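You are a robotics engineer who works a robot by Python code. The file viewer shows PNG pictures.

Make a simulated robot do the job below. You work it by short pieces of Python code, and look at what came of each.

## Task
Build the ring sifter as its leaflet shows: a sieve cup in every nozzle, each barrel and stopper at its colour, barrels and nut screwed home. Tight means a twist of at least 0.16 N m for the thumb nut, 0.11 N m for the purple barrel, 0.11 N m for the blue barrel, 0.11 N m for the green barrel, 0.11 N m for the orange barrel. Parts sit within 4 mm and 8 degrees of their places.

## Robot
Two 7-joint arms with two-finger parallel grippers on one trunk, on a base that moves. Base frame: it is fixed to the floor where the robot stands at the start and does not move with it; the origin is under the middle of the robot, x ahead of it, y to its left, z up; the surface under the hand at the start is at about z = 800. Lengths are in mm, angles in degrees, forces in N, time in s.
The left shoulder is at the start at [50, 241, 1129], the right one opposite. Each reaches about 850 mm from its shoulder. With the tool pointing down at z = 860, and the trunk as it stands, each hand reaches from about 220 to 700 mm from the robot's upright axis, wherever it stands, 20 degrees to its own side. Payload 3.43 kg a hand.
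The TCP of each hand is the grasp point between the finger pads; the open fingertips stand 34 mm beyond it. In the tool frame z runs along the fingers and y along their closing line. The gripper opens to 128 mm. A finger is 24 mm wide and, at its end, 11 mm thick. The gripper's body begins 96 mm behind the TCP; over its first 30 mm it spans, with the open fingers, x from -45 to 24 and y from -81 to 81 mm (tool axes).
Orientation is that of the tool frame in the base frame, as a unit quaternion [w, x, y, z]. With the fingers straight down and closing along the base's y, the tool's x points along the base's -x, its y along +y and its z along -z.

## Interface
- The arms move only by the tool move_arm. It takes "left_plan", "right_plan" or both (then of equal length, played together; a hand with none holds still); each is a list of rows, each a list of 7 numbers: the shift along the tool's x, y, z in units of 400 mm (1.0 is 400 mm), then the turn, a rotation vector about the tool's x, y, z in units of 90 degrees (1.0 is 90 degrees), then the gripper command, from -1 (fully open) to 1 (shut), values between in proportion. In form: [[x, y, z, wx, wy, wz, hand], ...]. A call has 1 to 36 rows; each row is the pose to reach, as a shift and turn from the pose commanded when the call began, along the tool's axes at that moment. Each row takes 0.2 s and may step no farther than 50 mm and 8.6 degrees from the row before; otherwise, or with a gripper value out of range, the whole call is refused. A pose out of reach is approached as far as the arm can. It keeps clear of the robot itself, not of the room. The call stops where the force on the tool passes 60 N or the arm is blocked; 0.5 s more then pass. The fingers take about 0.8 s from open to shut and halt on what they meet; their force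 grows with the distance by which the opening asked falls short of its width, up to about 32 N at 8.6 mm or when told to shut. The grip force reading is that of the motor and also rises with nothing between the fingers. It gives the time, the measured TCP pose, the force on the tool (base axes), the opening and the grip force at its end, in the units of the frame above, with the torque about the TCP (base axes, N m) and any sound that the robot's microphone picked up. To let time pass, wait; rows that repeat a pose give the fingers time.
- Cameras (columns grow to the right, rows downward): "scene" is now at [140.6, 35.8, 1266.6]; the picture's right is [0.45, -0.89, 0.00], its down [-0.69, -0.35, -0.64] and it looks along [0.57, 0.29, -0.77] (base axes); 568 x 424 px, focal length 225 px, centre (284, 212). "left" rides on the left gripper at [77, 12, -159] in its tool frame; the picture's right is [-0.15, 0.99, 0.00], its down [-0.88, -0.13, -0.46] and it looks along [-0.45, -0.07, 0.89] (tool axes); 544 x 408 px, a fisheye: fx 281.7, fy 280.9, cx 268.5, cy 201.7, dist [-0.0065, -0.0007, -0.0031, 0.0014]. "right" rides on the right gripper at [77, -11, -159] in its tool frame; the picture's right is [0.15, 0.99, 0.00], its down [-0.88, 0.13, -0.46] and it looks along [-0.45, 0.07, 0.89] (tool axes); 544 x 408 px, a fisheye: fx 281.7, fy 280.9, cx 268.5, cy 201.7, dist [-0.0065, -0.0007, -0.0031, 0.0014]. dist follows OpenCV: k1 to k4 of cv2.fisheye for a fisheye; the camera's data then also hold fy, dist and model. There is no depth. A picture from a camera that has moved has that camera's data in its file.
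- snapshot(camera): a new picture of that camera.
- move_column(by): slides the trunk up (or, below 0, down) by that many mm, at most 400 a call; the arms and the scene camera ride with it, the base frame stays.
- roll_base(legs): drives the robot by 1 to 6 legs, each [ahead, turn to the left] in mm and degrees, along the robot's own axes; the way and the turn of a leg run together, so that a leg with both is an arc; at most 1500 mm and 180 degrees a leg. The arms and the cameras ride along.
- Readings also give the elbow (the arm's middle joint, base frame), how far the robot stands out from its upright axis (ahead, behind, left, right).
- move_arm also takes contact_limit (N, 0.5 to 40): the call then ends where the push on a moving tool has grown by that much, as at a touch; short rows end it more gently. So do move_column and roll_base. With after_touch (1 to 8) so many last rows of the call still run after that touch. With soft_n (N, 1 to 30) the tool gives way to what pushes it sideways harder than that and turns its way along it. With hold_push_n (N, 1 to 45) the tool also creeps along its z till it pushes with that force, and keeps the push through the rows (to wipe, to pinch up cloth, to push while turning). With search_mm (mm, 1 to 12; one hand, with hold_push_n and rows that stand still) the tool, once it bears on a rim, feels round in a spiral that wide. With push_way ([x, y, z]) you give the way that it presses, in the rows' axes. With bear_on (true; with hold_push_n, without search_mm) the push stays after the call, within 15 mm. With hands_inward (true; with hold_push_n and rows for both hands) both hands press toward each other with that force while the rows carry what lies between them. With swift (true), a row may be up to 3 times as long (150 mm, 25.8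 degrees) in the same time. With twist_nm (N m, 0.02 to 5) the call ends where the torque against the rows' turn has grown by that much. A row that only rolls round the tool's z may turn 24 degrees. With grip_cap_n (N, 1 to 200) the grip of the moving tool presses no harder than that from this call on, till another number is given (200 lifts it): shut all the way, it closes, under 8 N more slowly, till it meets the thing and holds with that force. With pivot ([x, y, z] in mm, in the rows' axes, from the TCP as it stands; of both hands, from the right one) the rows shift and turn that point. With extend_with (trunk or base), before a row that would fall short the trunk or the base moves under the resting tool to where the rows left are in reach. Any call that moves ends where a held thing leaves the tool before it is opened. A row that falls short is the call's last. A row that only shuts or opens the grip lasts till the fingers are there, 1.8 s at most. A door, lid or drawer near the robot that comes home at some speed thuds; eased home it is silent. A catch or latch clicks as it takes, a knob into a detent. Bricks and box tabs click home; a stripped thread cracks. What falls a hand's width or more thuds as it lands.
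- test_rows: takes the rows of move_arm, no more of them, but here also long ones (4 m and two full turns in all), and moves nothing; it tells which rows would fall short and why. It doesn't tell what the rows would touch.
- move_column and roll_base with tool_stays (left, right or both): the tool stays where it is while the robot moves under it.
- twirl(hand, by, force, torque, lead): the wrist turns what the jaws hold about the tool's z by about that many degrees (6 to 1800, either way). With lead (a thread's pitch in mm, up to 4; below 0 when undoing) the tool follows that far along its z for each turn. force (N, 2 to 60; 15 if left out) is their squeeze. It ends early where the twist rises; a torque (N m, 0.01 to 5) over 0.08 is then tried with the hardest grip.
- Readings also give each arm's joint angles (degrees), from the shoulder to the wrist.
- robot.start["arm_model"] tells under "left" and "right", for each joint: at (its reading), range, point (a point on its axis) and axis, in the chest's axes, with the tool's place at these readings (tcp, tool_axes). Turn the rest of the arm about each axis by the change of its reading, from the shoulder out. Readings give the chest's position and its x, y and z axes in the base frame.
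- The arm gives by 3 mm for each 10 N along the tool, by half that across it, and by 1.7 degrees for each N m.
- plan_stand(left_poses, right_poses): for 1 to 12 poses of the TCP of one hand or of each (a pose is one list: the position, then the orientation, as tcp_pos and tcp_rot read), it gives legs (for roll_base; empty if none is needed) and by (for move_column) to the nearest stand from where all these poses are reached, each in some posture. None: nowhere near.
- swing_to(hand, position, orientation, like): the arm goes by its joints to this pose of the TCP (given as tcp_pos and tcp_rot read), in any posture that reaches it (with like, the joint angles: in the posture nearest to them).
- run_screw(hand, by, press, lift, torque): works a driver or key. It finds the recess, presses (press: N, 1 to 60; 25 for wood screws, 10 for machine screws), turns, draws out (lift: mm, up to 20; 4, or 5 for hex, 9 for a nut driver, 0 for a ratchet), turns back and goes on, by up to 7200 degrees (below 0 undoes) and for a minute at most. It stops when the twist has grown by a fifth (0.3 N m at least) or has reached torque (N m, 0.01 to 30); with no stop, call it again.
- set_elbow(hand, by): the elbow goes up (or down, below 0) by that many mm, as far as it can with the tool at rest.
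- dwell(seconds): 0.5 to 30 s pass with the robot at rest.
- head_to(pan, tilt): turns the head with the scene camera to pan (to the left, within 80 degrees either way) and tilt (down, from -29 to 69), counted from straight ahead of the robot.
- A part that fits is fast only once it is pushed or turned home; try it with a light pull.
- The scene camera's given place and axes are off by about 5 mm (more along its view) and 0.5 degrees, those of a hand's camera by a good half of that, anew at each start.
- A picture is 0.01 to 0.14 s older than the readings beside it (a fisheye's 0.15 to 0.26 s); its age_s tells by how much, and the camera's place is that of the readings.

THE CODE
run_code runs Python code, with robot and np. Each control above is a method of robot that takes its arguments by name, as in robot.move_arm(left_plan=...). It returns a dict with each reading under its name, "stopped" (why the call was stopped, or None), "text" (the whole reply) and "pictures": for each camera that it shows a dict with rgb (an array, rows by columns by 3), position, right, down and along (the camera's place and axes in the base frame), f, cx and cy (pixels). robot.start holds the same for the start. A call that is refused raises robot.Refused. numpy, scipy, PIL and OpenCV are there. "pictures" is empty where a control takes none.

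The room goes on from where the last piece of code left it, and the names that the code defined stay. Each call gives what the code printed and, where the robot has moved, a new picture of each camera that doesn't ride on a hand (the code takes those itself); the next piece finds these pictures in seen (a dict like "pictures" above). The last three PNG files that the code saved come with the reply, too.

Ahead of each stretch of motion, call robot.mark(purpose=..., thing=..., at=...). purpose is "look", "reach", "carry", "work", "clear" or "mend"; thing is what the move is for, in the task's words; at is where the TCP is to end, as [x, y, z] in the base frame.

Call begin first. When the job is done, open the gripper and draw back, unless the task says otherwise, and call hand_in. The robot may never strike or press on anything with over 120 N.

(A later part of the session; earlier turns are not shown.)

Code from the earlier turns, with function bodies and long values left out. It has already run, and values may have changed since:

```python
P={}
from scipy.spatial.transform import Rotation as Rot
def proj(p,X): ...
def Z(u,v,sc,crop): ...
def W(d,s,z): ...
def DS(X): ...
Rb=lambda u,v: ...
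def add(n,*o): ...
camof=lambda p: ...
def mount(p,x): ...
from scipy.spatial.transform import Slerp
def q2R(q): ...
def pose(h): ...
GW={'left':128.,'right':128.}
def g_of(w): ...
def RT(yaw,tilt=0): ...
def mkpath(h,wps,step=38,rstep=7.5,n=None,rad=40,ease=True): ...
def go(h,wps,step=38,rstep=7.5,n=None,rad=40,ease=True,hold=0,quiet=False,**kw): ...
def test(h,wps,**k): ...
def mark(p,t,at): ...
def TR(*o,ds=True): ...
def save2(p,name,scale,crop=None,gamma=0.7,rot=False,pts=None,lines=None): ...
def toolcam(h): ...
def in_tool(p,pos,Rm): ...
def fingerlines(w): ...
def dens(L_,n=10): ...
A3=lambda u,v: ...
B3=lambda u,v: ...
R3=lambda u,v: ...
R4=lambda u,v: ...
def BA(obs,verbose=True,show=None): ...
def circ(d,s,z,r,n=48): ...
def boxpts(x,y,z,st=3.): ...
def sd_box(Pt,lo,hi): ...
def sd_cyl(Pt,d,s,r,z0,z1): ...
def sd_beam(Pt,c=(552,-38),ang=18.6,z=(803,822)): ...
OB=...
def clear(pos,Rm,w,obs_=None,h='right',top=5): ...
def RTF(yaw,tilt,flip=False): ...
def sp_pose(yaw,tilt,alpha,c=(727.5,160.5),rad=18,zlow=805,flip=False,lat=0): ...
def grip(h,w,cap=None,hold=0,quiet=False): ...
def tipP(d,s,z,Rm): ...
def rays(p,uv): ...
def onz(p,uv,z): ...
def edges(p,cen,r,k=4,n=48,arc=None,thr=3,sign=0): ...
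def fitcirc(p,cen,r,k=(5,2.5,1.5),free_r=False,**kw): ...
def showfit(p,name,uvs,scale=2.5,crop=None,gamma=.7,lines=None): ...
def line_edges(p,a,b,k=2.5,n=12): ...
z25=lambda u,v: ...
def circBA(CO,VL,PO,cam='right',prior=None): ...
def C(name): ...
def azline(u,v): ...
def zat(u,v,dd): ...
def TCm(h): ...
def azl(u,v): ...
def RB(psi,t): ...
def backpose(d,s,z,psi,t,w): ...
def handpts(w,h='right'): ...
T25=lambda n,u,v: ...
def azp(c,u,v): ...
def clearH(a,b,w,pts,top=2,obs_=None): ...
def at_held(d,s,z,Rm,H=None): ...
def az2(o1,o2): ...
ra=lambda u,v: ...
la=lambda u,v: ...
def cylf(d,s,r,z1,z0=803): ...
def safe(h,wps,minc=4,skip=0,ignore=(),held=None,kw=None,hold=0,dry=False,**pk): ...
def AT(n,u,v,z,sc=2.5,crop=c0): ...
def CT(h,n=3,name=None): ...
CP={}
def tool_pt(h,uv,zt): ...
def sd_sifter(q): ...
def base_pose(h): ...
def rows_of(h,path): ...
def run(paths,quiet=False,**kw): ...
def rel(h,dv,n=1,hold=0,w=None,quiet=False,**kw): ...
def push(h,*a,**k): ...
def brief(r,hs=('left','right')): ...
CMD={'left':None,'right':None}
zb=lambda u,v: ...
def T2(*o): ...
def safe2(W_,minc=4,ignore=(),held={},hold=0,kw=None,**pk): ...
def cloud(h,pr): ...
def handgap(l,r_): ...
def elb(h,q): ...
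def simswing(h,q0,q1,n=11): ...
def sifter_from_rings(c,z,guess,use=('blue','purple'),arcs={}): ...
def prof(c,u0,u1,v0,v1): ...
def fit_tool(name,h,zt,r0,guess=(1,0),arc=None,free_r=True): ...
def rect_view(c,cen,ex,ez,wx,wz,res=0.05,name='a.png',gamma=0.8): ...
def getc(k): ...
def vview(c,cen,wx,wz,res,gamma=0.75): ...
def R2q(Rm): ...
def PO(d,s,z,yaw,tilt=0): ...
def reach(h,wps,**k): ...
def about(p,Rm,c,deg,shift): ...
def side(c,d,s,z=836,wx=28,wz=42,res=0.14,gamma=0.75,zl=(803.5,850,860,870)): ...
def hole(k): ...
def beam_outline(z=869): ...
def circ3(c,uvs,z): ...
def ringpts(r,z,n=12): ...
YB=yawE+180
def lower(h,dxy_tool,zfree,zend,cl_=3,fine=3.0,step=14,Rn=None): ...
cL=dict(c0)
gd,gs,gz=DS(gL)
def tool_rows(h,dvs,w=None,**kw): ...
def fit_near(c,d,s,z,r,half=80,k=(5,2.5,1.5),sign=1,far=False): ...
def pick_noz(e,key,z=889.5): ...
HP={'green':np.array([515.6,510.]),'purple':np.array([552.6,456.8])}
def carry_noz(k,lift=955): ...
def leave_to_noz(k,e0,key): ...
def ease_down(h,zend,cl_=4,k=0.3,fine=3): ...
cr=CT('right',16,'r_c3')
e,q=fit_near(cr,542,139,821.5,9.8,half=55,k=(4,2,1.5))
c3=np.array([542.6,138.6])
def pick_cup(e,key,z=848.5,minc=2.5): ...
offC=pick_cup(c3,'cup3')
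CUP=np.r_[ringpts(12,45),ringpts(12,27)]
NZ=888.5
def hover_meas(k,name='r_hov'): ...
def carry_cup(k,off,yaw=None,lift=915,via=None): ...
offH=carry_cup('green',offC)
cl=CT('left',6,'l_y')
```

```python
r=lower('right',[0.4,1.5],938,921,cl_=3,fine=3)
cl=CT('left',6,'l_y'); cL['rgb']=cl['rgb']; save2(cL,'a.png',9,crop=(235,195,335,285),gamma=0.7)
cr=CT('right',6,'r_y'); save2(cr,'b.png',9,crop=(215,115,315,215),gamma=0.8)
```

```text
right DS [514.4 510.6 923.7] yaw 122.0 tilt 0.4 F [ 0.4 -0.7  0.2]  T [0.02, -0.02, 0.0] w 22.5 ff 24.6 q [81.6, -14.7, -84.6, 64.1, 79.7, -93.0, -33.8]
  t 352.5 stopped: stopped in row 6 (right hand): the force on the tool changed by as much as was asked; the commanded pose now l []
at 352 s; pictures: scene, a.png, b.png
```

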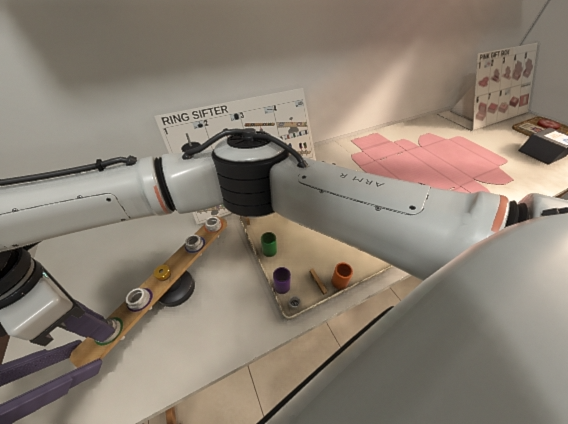

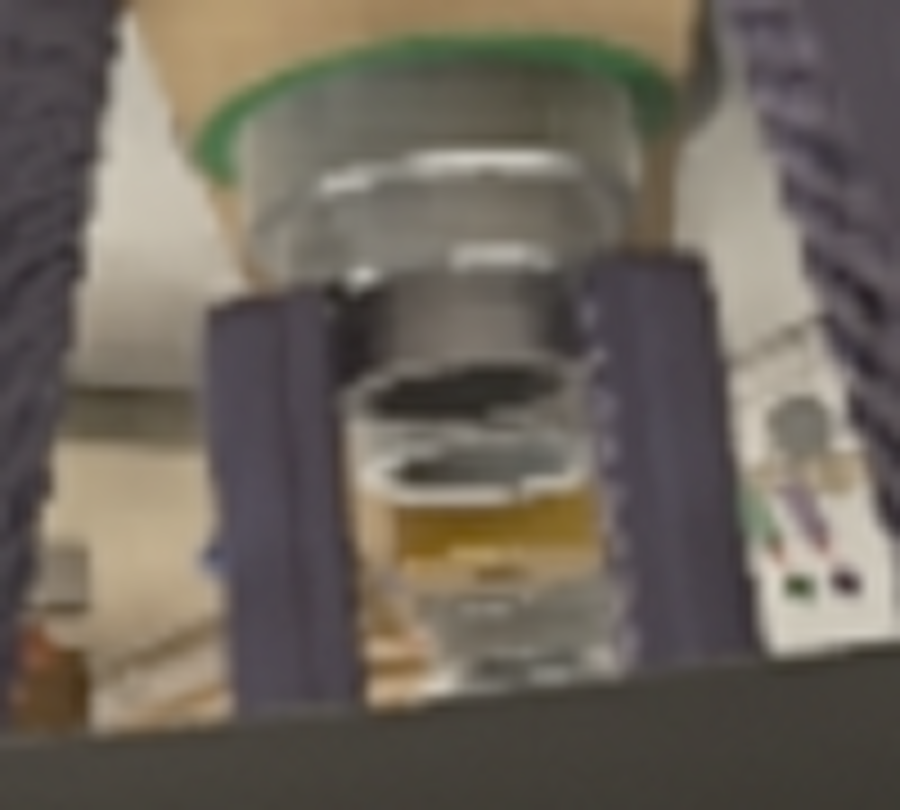

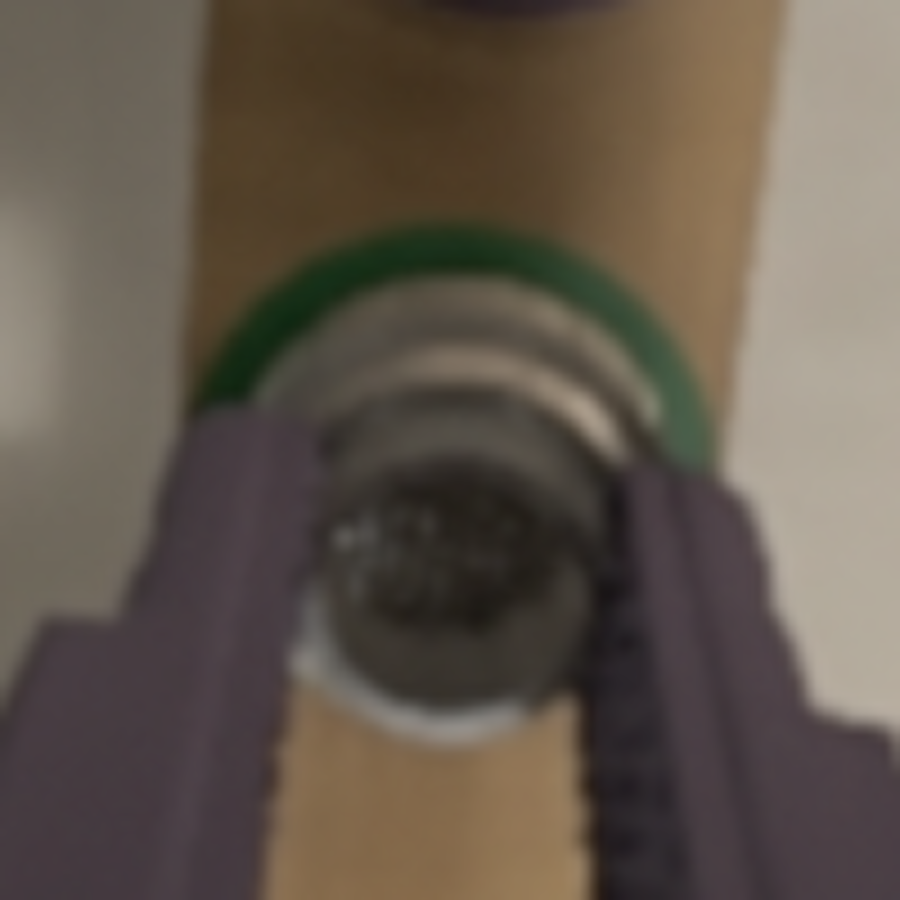

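```python
mark('clear','sieve cup',W(514.5,510.5,950))
r=grip('right',32,hold=1)
cl=CT('left',8,'l_y'); cL['rgb']=cl['rgb']; save2(cL,'a.png',9,crop=(235,195,335,285),gamma=0.7,lines=[circ(gd,gs,gz+17.7,16),circ(gd,gs,gz+25.7,12)])
cr=CT('right',6,'r_y'); save2(cr,'b.png',9,crop=(215,115,315,215),gamma=0.8)
```

```text
right DS [513.1 508.9 924.5] yaw 122.0 tilt 0.4 F [-0.3 -0.8  0.2] [0.2, 0.02, 0.2] T [0.04, 0.0, -0.03] w 31.4 ff 0.0 q [81.6, -14.5, -84.6, 64.5, 79.7, -93.1, -33.6]
  t 353.4 stopped:  []
at 353 s; pictures: scene, a.png, b.png
```

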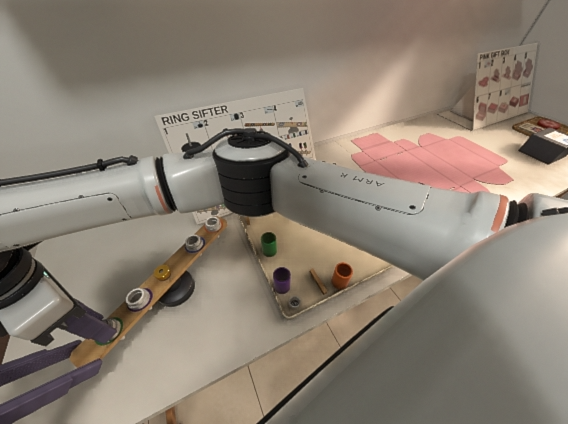

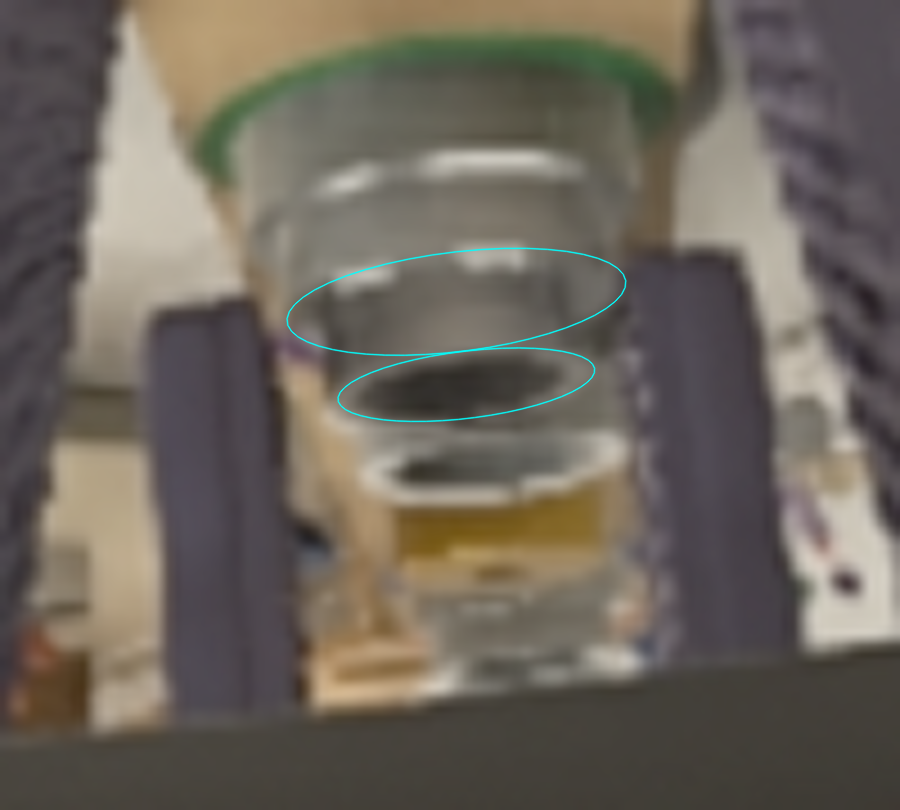

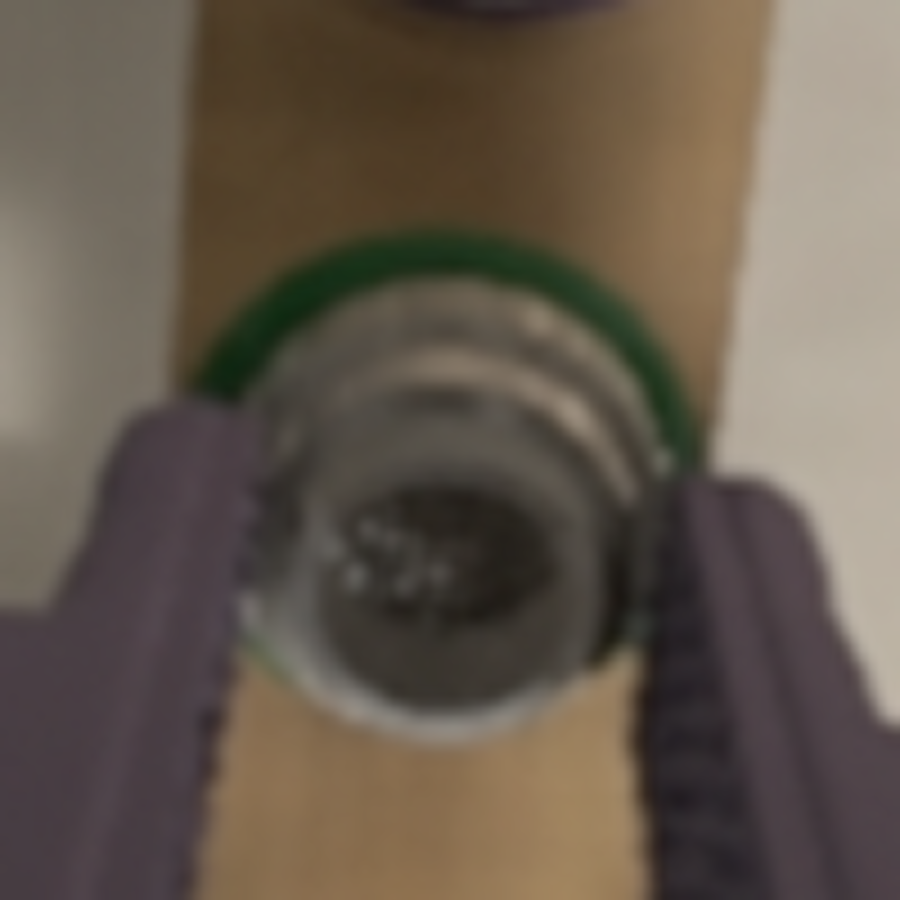

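```python
OB['ng']=lambda q:np.minimum(sd_cyl(q,515,510.5,19,826,881),sd_cyl(q,515,510.5,12,826,897))
def leave_to_cup(e0,yaw,w=34,via=None,zh=878,zup=958,tilt=0):
    p=DS(pose('right')[0]); e0=np.array(e0,float); u=(p[:2]-e0)/np.linalg.norm(p[:2]-e0); Rn=RT(yaw,tilt)
    o=-Rn[:,2]*41+[0,0,-41]   # keeps the grasp point (41 mm out) over the cup when the hand leans
    rw=[(W(p[0],p[1],zup),None,w)]+(via or [])+[(W(*(e0+u*22),945)+o,Rn,w),(W(*e0,905)+o,Rn,w),(W(*e0,zh)+o,Rn,w)]
    mark('reach','sieve cup',W(*e0,848.5)+o)
    r=safe('right',rw,minc=2.5,hold=2,step=42,rad=30)
    c=CT('right',8,'r_w'); e,q=fit_near(c,*e0,821.5,9.8,half=55,k=(5,2.5,1.5)); print(e,q)
    uv=proj(c,[W(*e)])[0].round().astype(int)
    save2(c,'c.png',8,crop=(uv[0]-55,uv[1]-50,uv[0]+55,uv[1]+50),gamma=0.7,lines=[circ(*e,11.9)])
    return e
e=leave_to_cup((435.2,171.3),178,w=33)
```

```text
clear (2.2, 'fR', 'ng', 0) rows 12 
Traceback (most recent call last):
  File "code148", line 13, in <module>
    e=leave_to_cup((435.2,171.3),178,w=33)
  File "code148", line 8, in leave_to_cup
    r=safe('right',rw,minc=2.5,hold=2,step=42,rad=30)
  File "code55", line 19, in safe
    if not ok: raise RuntimeError('not run')
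               ^^^^^^^^^^^^^^^^^^^^^^^^^^^^^
RuntimeError: not run
at 353 s; pictures: scene
```

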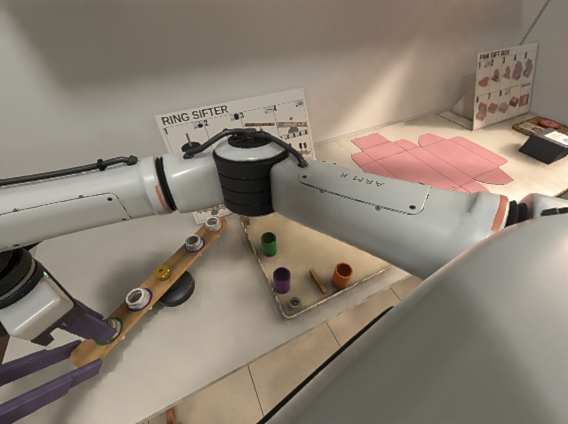

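```python
def leave_to_cup(e0,yaw,w=34,via=None,zh=878,zup=958,tilt=0):
    p=DS(pose('right')[0]); e0=np.array(e0,float); u=(p[:2]-e0)/np.linalg.norm(p[:2]-e0); Rn=RT(yaw,tilt)
    o=-Rn[:,2]*30+[0,0,-30]   # keeps the grasp point over the cup when the hand leans
    rw=[(W(p[0],p[1],zup),None,w)]+(via or [])+[(W(*(e0+u*22),945)+o,Rn,w),(W(*e0,905)+o,Rn,w),(W(*e0,zh)+o,Rn,w)]
    mark('reach','sieve cup',W(*e0,848.5)+o)
    r=safe('right',rw,minc=2.5,skip=1,hold=2,step=42,rad=24)
    c=CT('right',8,'r_w'); e,q=fit_near(c,*e0,821.5,9.8,half=55,k=(5,2.5,1.5)); print(e,q)
    uv=proj(c,[W(*e)])[0].round().astype(int)
    save2(c,'c.png',8,crop=(uv[0]-55,uv[1]-50,uv[0]+55,uv[1]+50),gamma=0.7,lines=[circ(*e,11.9)])
    return e
e=leave_to_cup((435.2,171.3),178,w=33)
```

```text
clear (18.5, 'fR', 'pbar', 11) rows 12 
right DS [439.3 173.  880.9] yaw 178.1 tilt 0.4 F [-0.   0.3  0.1] [-0.14, 0.2, -0.03] T [-0.02, 0.0, -0.03] w 32.8 ff 0.0 q [69.9, 50.7, -86.5, 137.5, 72.5, -91.4, -81.7]
  t 356.3 stopped:  []
[433.5 171.1 821.5] (22, 22, 0.18)
at 356 s; pictures: scene, c.png
```

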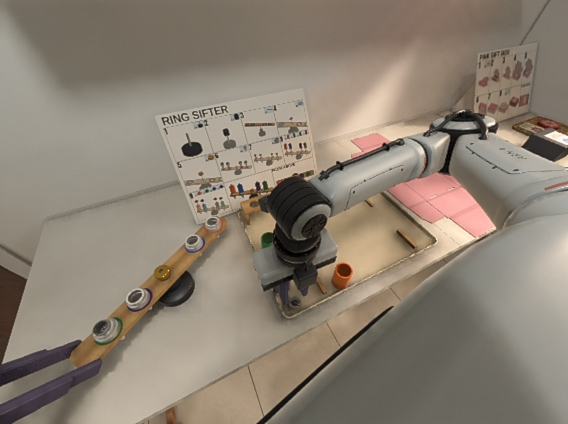

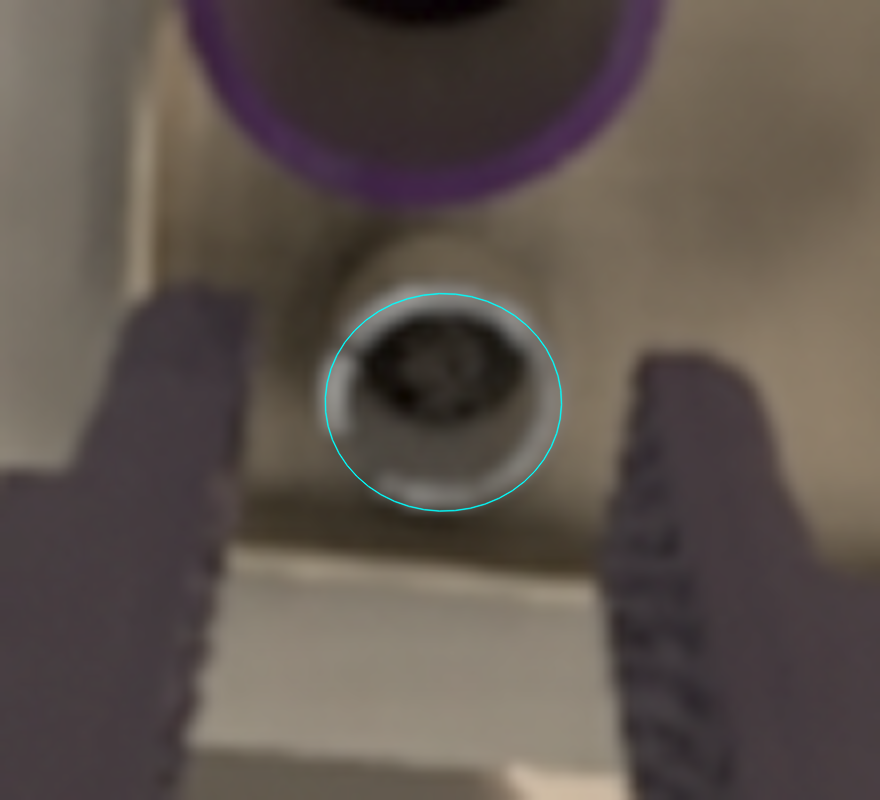

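```python
offC=pick_cup((433.9,171.4),'cup1',minc=2)
offH=carry_cup('purple',offC,lift=925); print(offH-offC)
cl=CT('left',6,'l_y'); cL['rgb']=cl['rgb']; save2(cL,'c.png',9,crop=(235,195,335,285),gamma=0.7)
```

```text
clear (1.9, 'fR', 'rimL', 4) rows 5 
Traceback (most recent call last):
  File "code150", line 2, in <module>
    offC=pick_cup((433.9,171.4),'cup1',minc=2)
  File "code144", line 6, in pick_cup
    r=safe('right',[(np.r_[t[:2],p[2]-12],Rm,None),(t,Rm,None)],minc=minc,step=13,hold=1)
  File "code55", line 19, in safe
    if not ok: raise RuntimeError('not run')
               ^^^^^^^^^^^^^^^^^^^^^^^^^^^^^
RuntimeError: not run
at 356 s; pictures: scene
```

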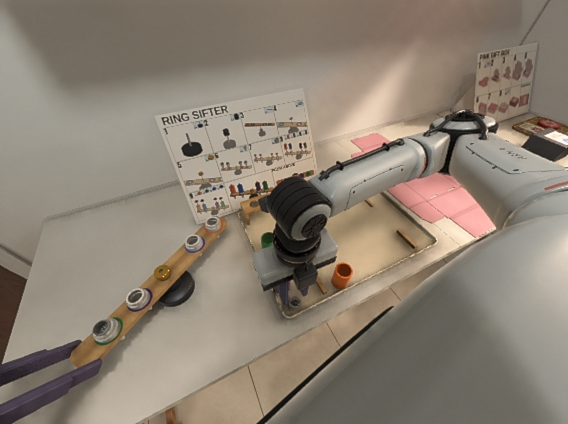

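```python
c=CP['r_w']; uv=proj(c,[W(*e)])[0].round().astype(int); cp0=(uv[0]-55,uv[1]-50)
for z in (811,813,815): print(z,[DS(onz(c,np.array([Z(u,v,8,cp0)]),z)[0]) for u,v in [(155,130),(152,250),(400,555),(580,578)]])
```

```text
811 [array([456.5, 202.7, 811. ]), array([443.5, 202.3, 811. ]), array([411. , 173.5, 811. ]), array([410.1, 153.6, 811. ])]
813 [array([457.1, 202.5, 813. ]), array([444.2, 202.1, 813. ]), array([411.9, 173.6, 813. ]), array([411.1, 153.9, 813. ])]
815 [array([457.6, 202.3, 815. ]), array([444.9, 201.9, 815. ]), array([412.9, 173.6, 815. ]), array([412.1, 154.1, 815. ])]
at 356 s; pictures: none, as the robot has not moved
```

```python
OB['rimL']=lambda p:sd_box(p,(409,202,800),(760,207,813)); GW['right']=32
offC=pick_cup((433.9,171.2),'cup1',z=849,minc=2.5)
offH=carry_cup('purple',offC,lift=925); print(offH-offC)
cl=CT('left',6,'l_y'); cL['rgb']=cl['rgb']; save2(cL,'c.png',9,crop=(235,195,335,285),gamma=0.7)
```

```text
clear (3.6, 'fR', 'rimL', 4) rows 5 
right DS [433.2 169.9 847.3] yaw 178.1 tilt 0.3 F [-0.7 -0.  -0.2]  T [0.01, 0.01, 0.0] w 32.1 ff 0.1 q [65.7, 50.9, -90.0, 136.4, 65.8, -88.5, -82.1]
  t 357.6 stopped:  []
right DS [433.1 169.9 847.4] yaw 178.1 tilt 0.3 F [ 0.4  0.2 -0.1] [0.25, 0.21, 0.13] T [-0.01, -0.01, 0.04] w 23.2 ff 22.6 q [65.7, 50.9, -90.0, 136.4, 65.8, -88.4, -82.1]
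  t 358.6 stopped:  []
in hand [ 1.  -0.2 27. ] (16, 16, 0.2)
clear (5.6, 'held', 'floor', 0) rows 12 
right DS [550.8 458.3 948.1] yaw 122.8 tilt 0.5 F [-1.2 -0.2 -0.6] [0.02, 0.21, -0.33] T [0.01, -0.01, -0.01] w 23.2 ff 22.0 q [83.1, -4.5, -81.8, 72.4, 80.6, -95.8, -36.7]
  t 361.5 stopped:  []
bore [552.5 458.7 888.5] (24, 24, 0.19) in tool [ 0.9 -1.3 59.6]
ring [552.4 458.2 870.5] (20, 20, 0.27) in tool [ 1.4 -0.8 77.6]
[-0.15297748 -1.08527587 32.60741972]
at 362 s; pictures: scene, a.png, b.png, c.png
```

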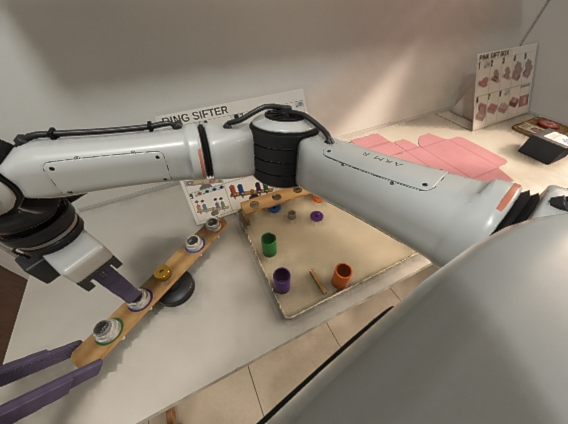

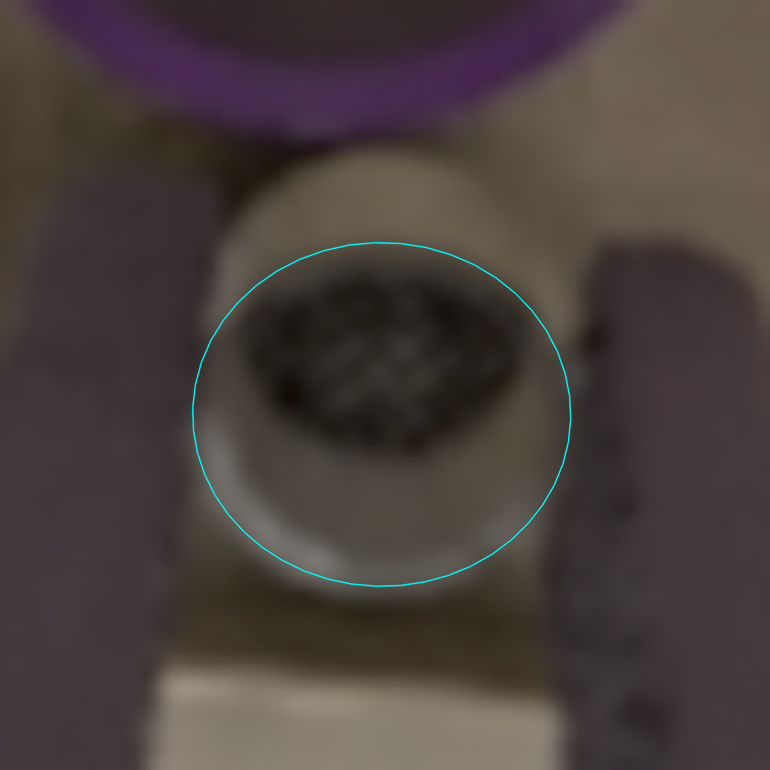

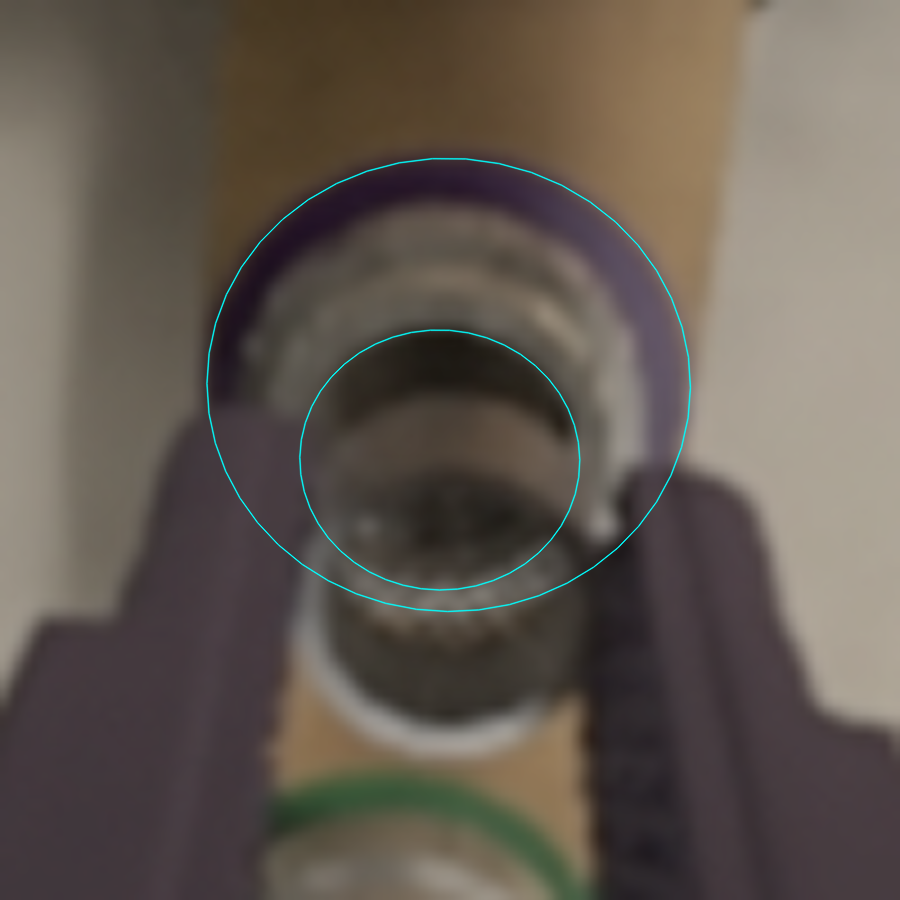

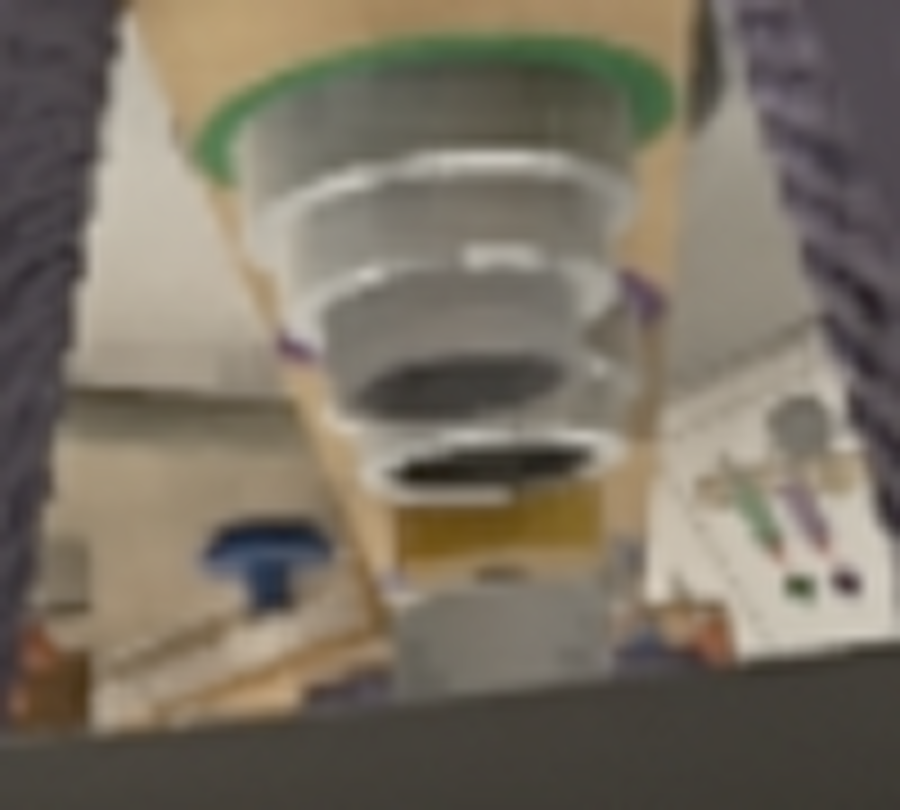

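```python
def set_cup(k,dxy):
    r=lower('right',dxy,938,920,cl_=3,fine=3); z=pose('right')[0][2]
    if r['stopped'] and z>927 and np.hypot(*r['right_contact_force'][:2])>1.2: r=ease_down('right',920,cl_=4,k=0.35); z=pose('right')[0][2]
    c=CT('right',4,'r_y'); save2(c,'b.png',9,crop=(215,115,315,215),gamma=0.8)
    assert r['stopped'] and 920.5<z<927,z
    mark('clear','sieve cup',pose('right')[0]+[0,0,30]); grip('right',33,quiet=True)
    d_,s_=HP[k]; OB['n'+k[0]]=lambda q:np.minimum(sd_cyl(q,d_,s_,19,826,881),sd_cyl(q,d_,s_,12,826,897))
set_cup('purple',[0,-1.0])
e=leave_to_cup((669,57),3,w=33)
```

```text
right DS [551.2 458.8 932.7] yaw 122.8 tilt 0.5 F [-0.1  0.5 -0.1]  T [-0.03, -0.01, -0.03] w 23.2 ff 22.2 q [81.5, -4.7, -82.7, 71.7, 79.4, -94.5, -37.2]
  t 363.6 stopped: stopped in row 4 (right hand): the force on the tool changed by as much as was asked; the commanded pose now l []
Traceback (most recent call last):
  File "code153", line 9, in <module>
    set_cup('purple',[0,-1.0])
    ~~~~~~~^^^^^^^^^^^^^^^^^^^
  File "code153", line 6, in set_cup
    assert r['stopped'] and 920.5<z<927,z
           ^^^^^^^^^^^^^^^^^^^^^^^^^^^^
AssertionError: 932.7
at 364 s; pictures: scene, b.png
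```

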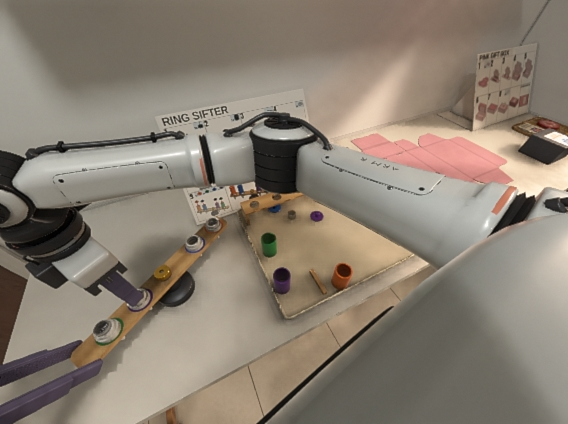

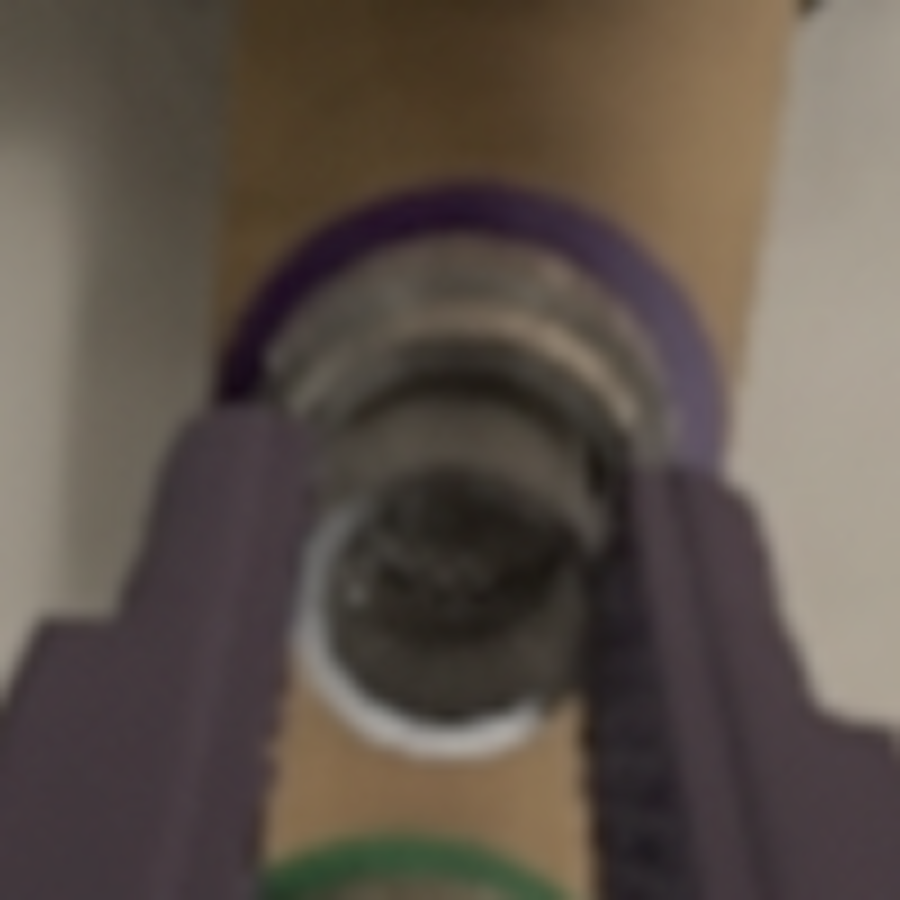

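```python
offH=hover_meas('purple'); print(offH-offC)
cl=CT('left',6,'l_y'); cL['rgb']=cl['rgb']; save2(cL,'c.png',9,crop=(235,195,335,285),gamma=0.7)
```

```text
bore [553.1 453.6 888.5] (19, 21, 0.37) in tool [ 5.7  1.5 44.2]
ring [548.1 458.3 870.5] (13, 15, 0.39) in tool [-0.8  3.3 62.2]
[ 4.66604351  1.67751673 17.15599924]
at 364 s; pictures: b.png, c.png
```

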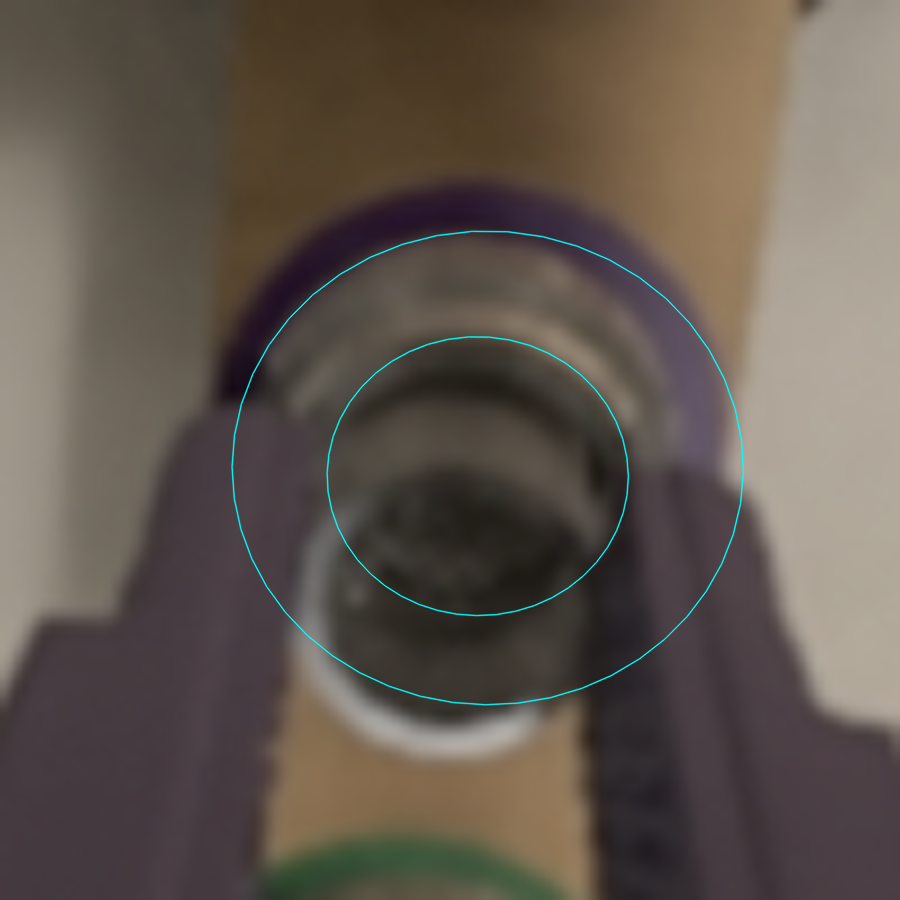

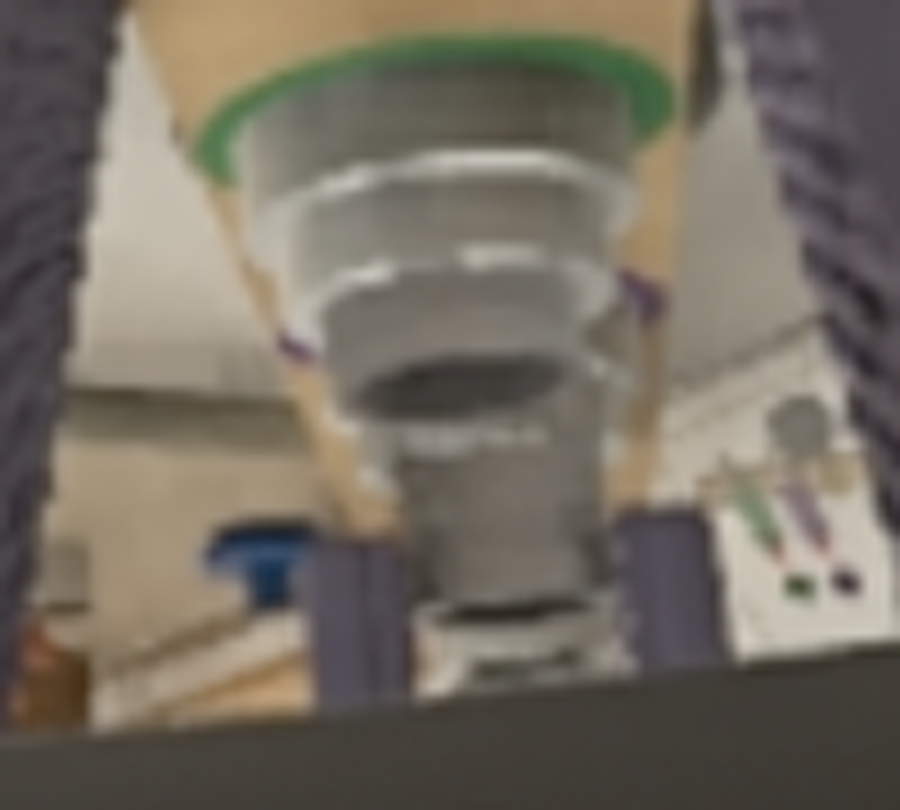

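```python
c=CP['r_hov']; p,Rm=pose('right')
def near_guess(c,uv,z,r):
    X=onz(c,np.array([uv]),z)[0]; v=X-c['position']; v[2]=0; v/=np.linalg.norm(v); return DS(X+v*r)
g1=near_guess(c,Z(470,180,9,(215,115)),870.5,23); g2=near_guess(c,Z(462,370,9,(215,115)),NZ,12.4)
cp=DS(c['position']); a=np.degrees(np.arctan2(cp[1]-g1[1],cp[0]-g1[0]))
f=fitcirc(c,W(*g1),23,arc=[(a-75,a+75)],k=(2.5,1.5,1.5)); print(DS(f[0]),f[4],(Rm.T@(f[0]-p)).round(1))
e,q=fit_near(c,g2[0],g2[1],NZ,12.4,half=50,k=(1.5,1.2,1.2)); print(e,q,(Rm.T@(W(*e)-p)).round(1))
save2(c,'b.png',9,crop=(215,115,315,215),gamma=0.8,lines=[circ(*e,12.4),circ(*DS(f[0]),23),circ(*DS(p+Rm@[1,-.2,43.5]),12)])
```

```text
[551.8 456.2 870.5] (20, 20, 0.2) [ 3.   1.3 62.2]
[552.5 456.7 888.5] (20, 20, 0.11) [ 2.7  0.3 44.2]
at 364 s; pictures: b.png
```

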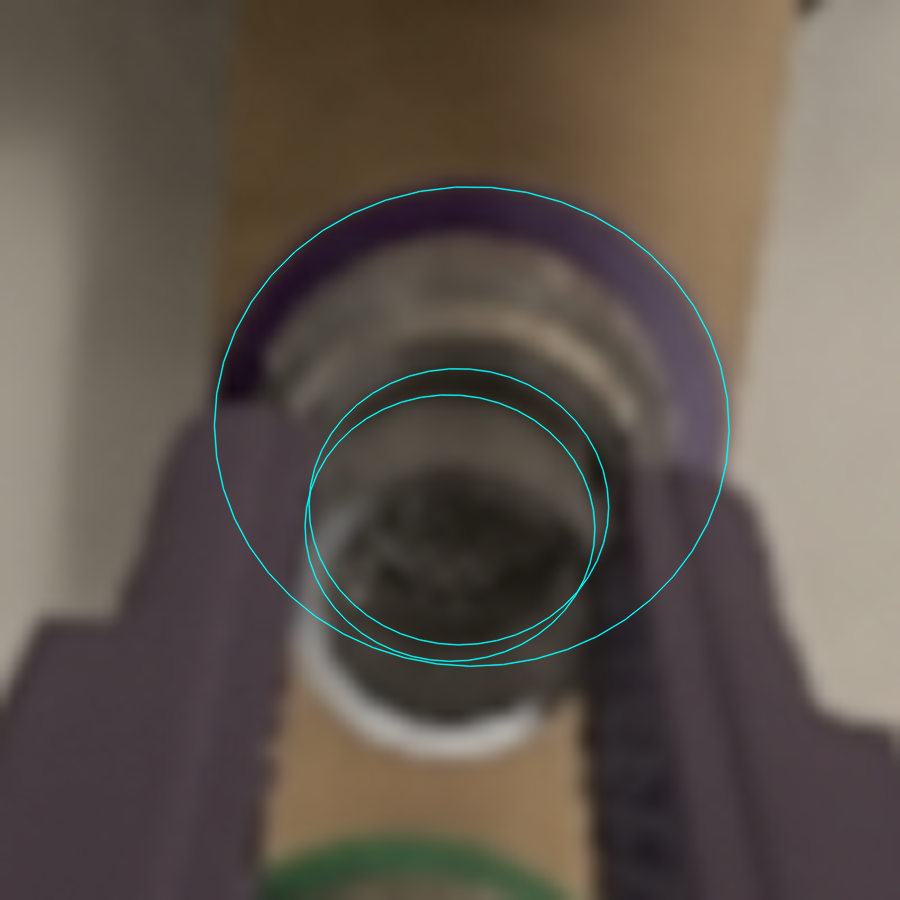

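```python
def nudge_down(h,dxy,zend,cl_=4,fine=3,up=0.5):
    p,Rm=pose(h); w=GW[h]; dz=p[2]-zend; n=max(1,int(np.ceil(dz/fine)))
    dvs=[(dxy[0],dxy[1],-up)]+[(dxy[0],dxy[1],dz*i/n) for i in range(1,n+1)]
    return tool_rows(h,dvs,contact_limit=cl_)
r=nudge_down('right',[1.7,0.6],920)
z=pose('right')[0][2]
c=CT('right',4,'r_y'); save2(c,'b.png',9,crop=(215,115,315,215),gamma=0.8)
```

```text
right DS [549.5 457.7 925.3] yaw 122.8 tilt 0.5 F [ 1.1 -0.2 -0.4]  T [-0.02, -0.01, -0.03] w 23.2 ff 23.3 q [80.6, -4.2, -83.1, 72.5, 78.7, -93.9, -36.9]
  t 365.5 stopped: stopped in row 6 (right hand): the force on the tool changed by as much as was asked; the commanded pose now l []
at 366 s; pictures: scene, b.png
```

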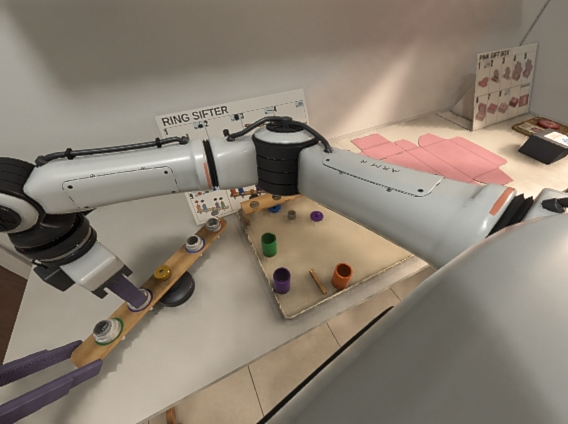

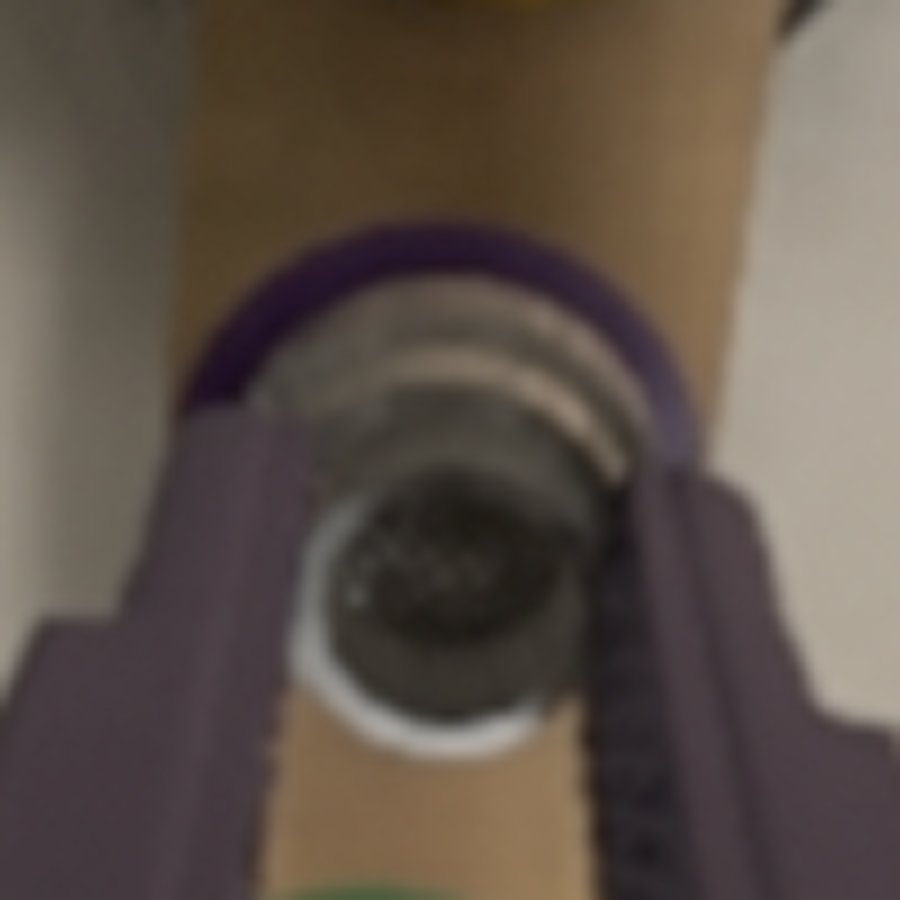

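```python
def release_cup(k):
    mark('clear','sieve cup',pose('right')[0]+[0,0,30]); grip('right',33,quiet=True)
    d_,s_=HP[k]; OB['n'+k[0]]=lambda q:np.minimum(sd_cyl(q,d_,s_,19,826,881),sd_cyl(q,d_,s_,12,826,897))
release_cup('purple')
e=leave_to_cup((667,56),3,w=33,zh=880)
save2(CP['r_w'],'a.png',2.2)
```

```text
clear (10.6, 'fR', 'plate', 20) rows 21 
right DS [664.3  52.3 881.3] yaw 2.7 tilt 0.5 F [ 0.4 -0.2  0.1] [0.2, -0.06, -0.11] T [0.01, -0.01, 0.02] w 33.0 ff 0.1 q [66.4, 54.8, -70.4, 91.7, 76.3, -90.5, 42.0]
  t 371.0 stopped:  []
[666.5  57.9 821.5] (17, 18, 0.35)
at 371 s; pictures: scene, c.png, a.png
```

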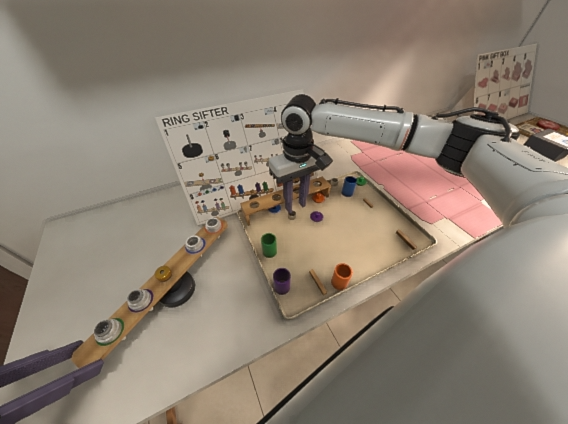

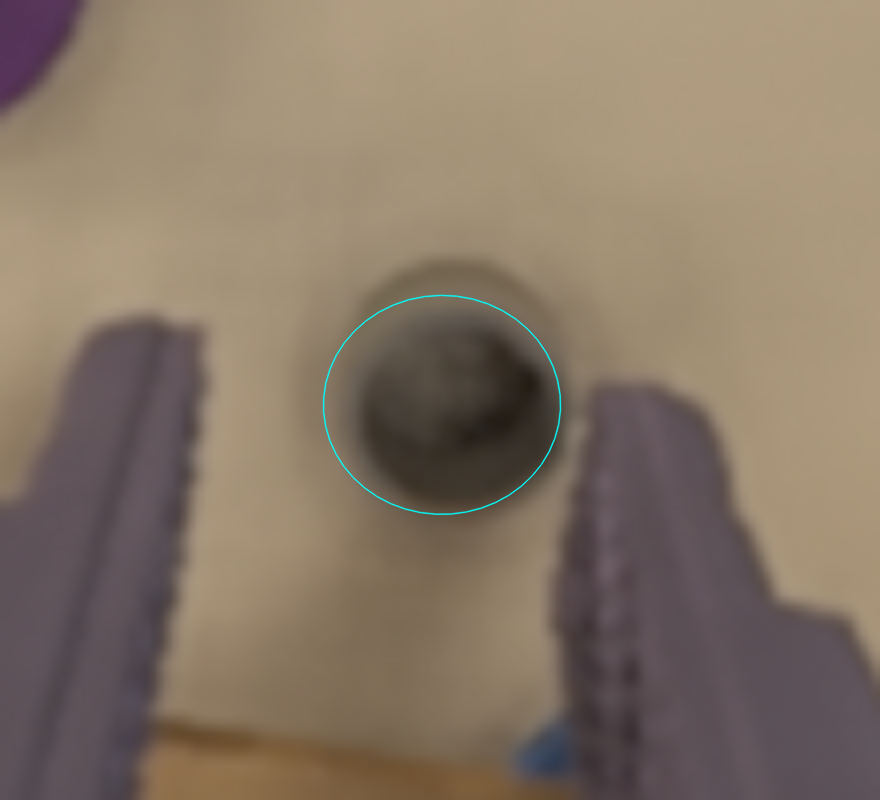

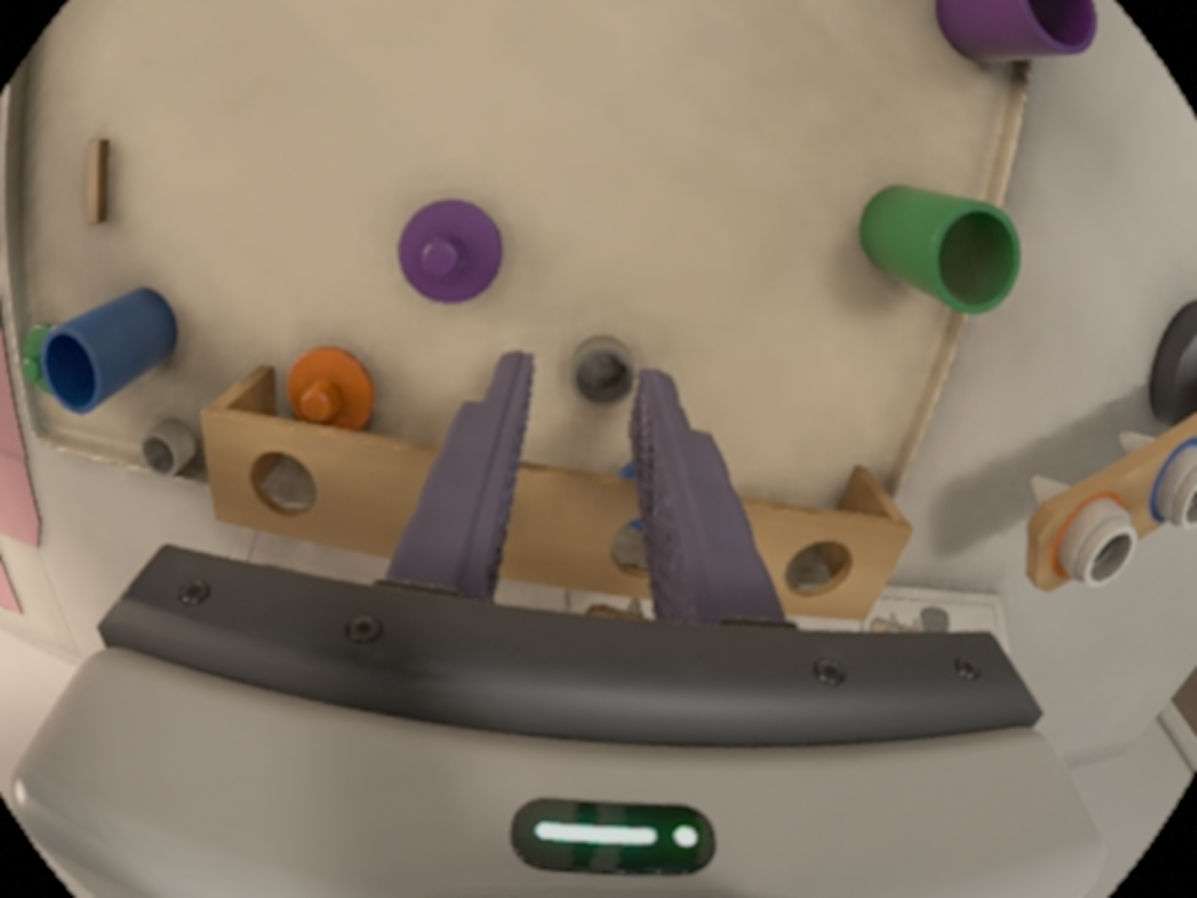

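```python
c=CP['r_w']; P['r_rack']=P['r_w']; CP['r_rack']=c
f=fitcirc(c,W(667.2,59.2,821.5),9.8,k=(2,1.5),sign=1); print(DS(f[0]),f[4]); e=DS(f[0])
assert np.hypot(e[0]-667.2,e[1]-59.2)<1.5
offC=pick_cup(e,'cup2',z=848.5,minc=2.5)
```

```text
[667.4  59.6 821.5] (33, 37, 0.35)
clear (4.8, 'fL', 'cup2', 3) rows 5 
right DS [668.9  63.1 849.4] yaw 2.7 tilt 0.5 F [ 0.3 -0.1  0.2]  T [0.01, -0.03, 0.0] w 33.0 ff 0.0 q [65.7, 52.4, -73.8, 89.0, 75.1, -86.5, 42.5]
  t 372.4 stopped:  []
right DS [668.8  63.2 849.5] yaw 2.7 tilt 0.5 F [-0.6  0.  -0.2] [-0.24, -0.37, 0.12] T [-0.01, -0.01, -0.04] w 22.6 ff 25.3 q [65.7, 52.4, -73.8, 89.0, 75.1, -86.5, 42.5]
  t 373.5 stopped:  []
in hand [ 3.1 -1.6 27. ] (21, 22, 0.33)
at 374 s; pictures: scene, a.png
```

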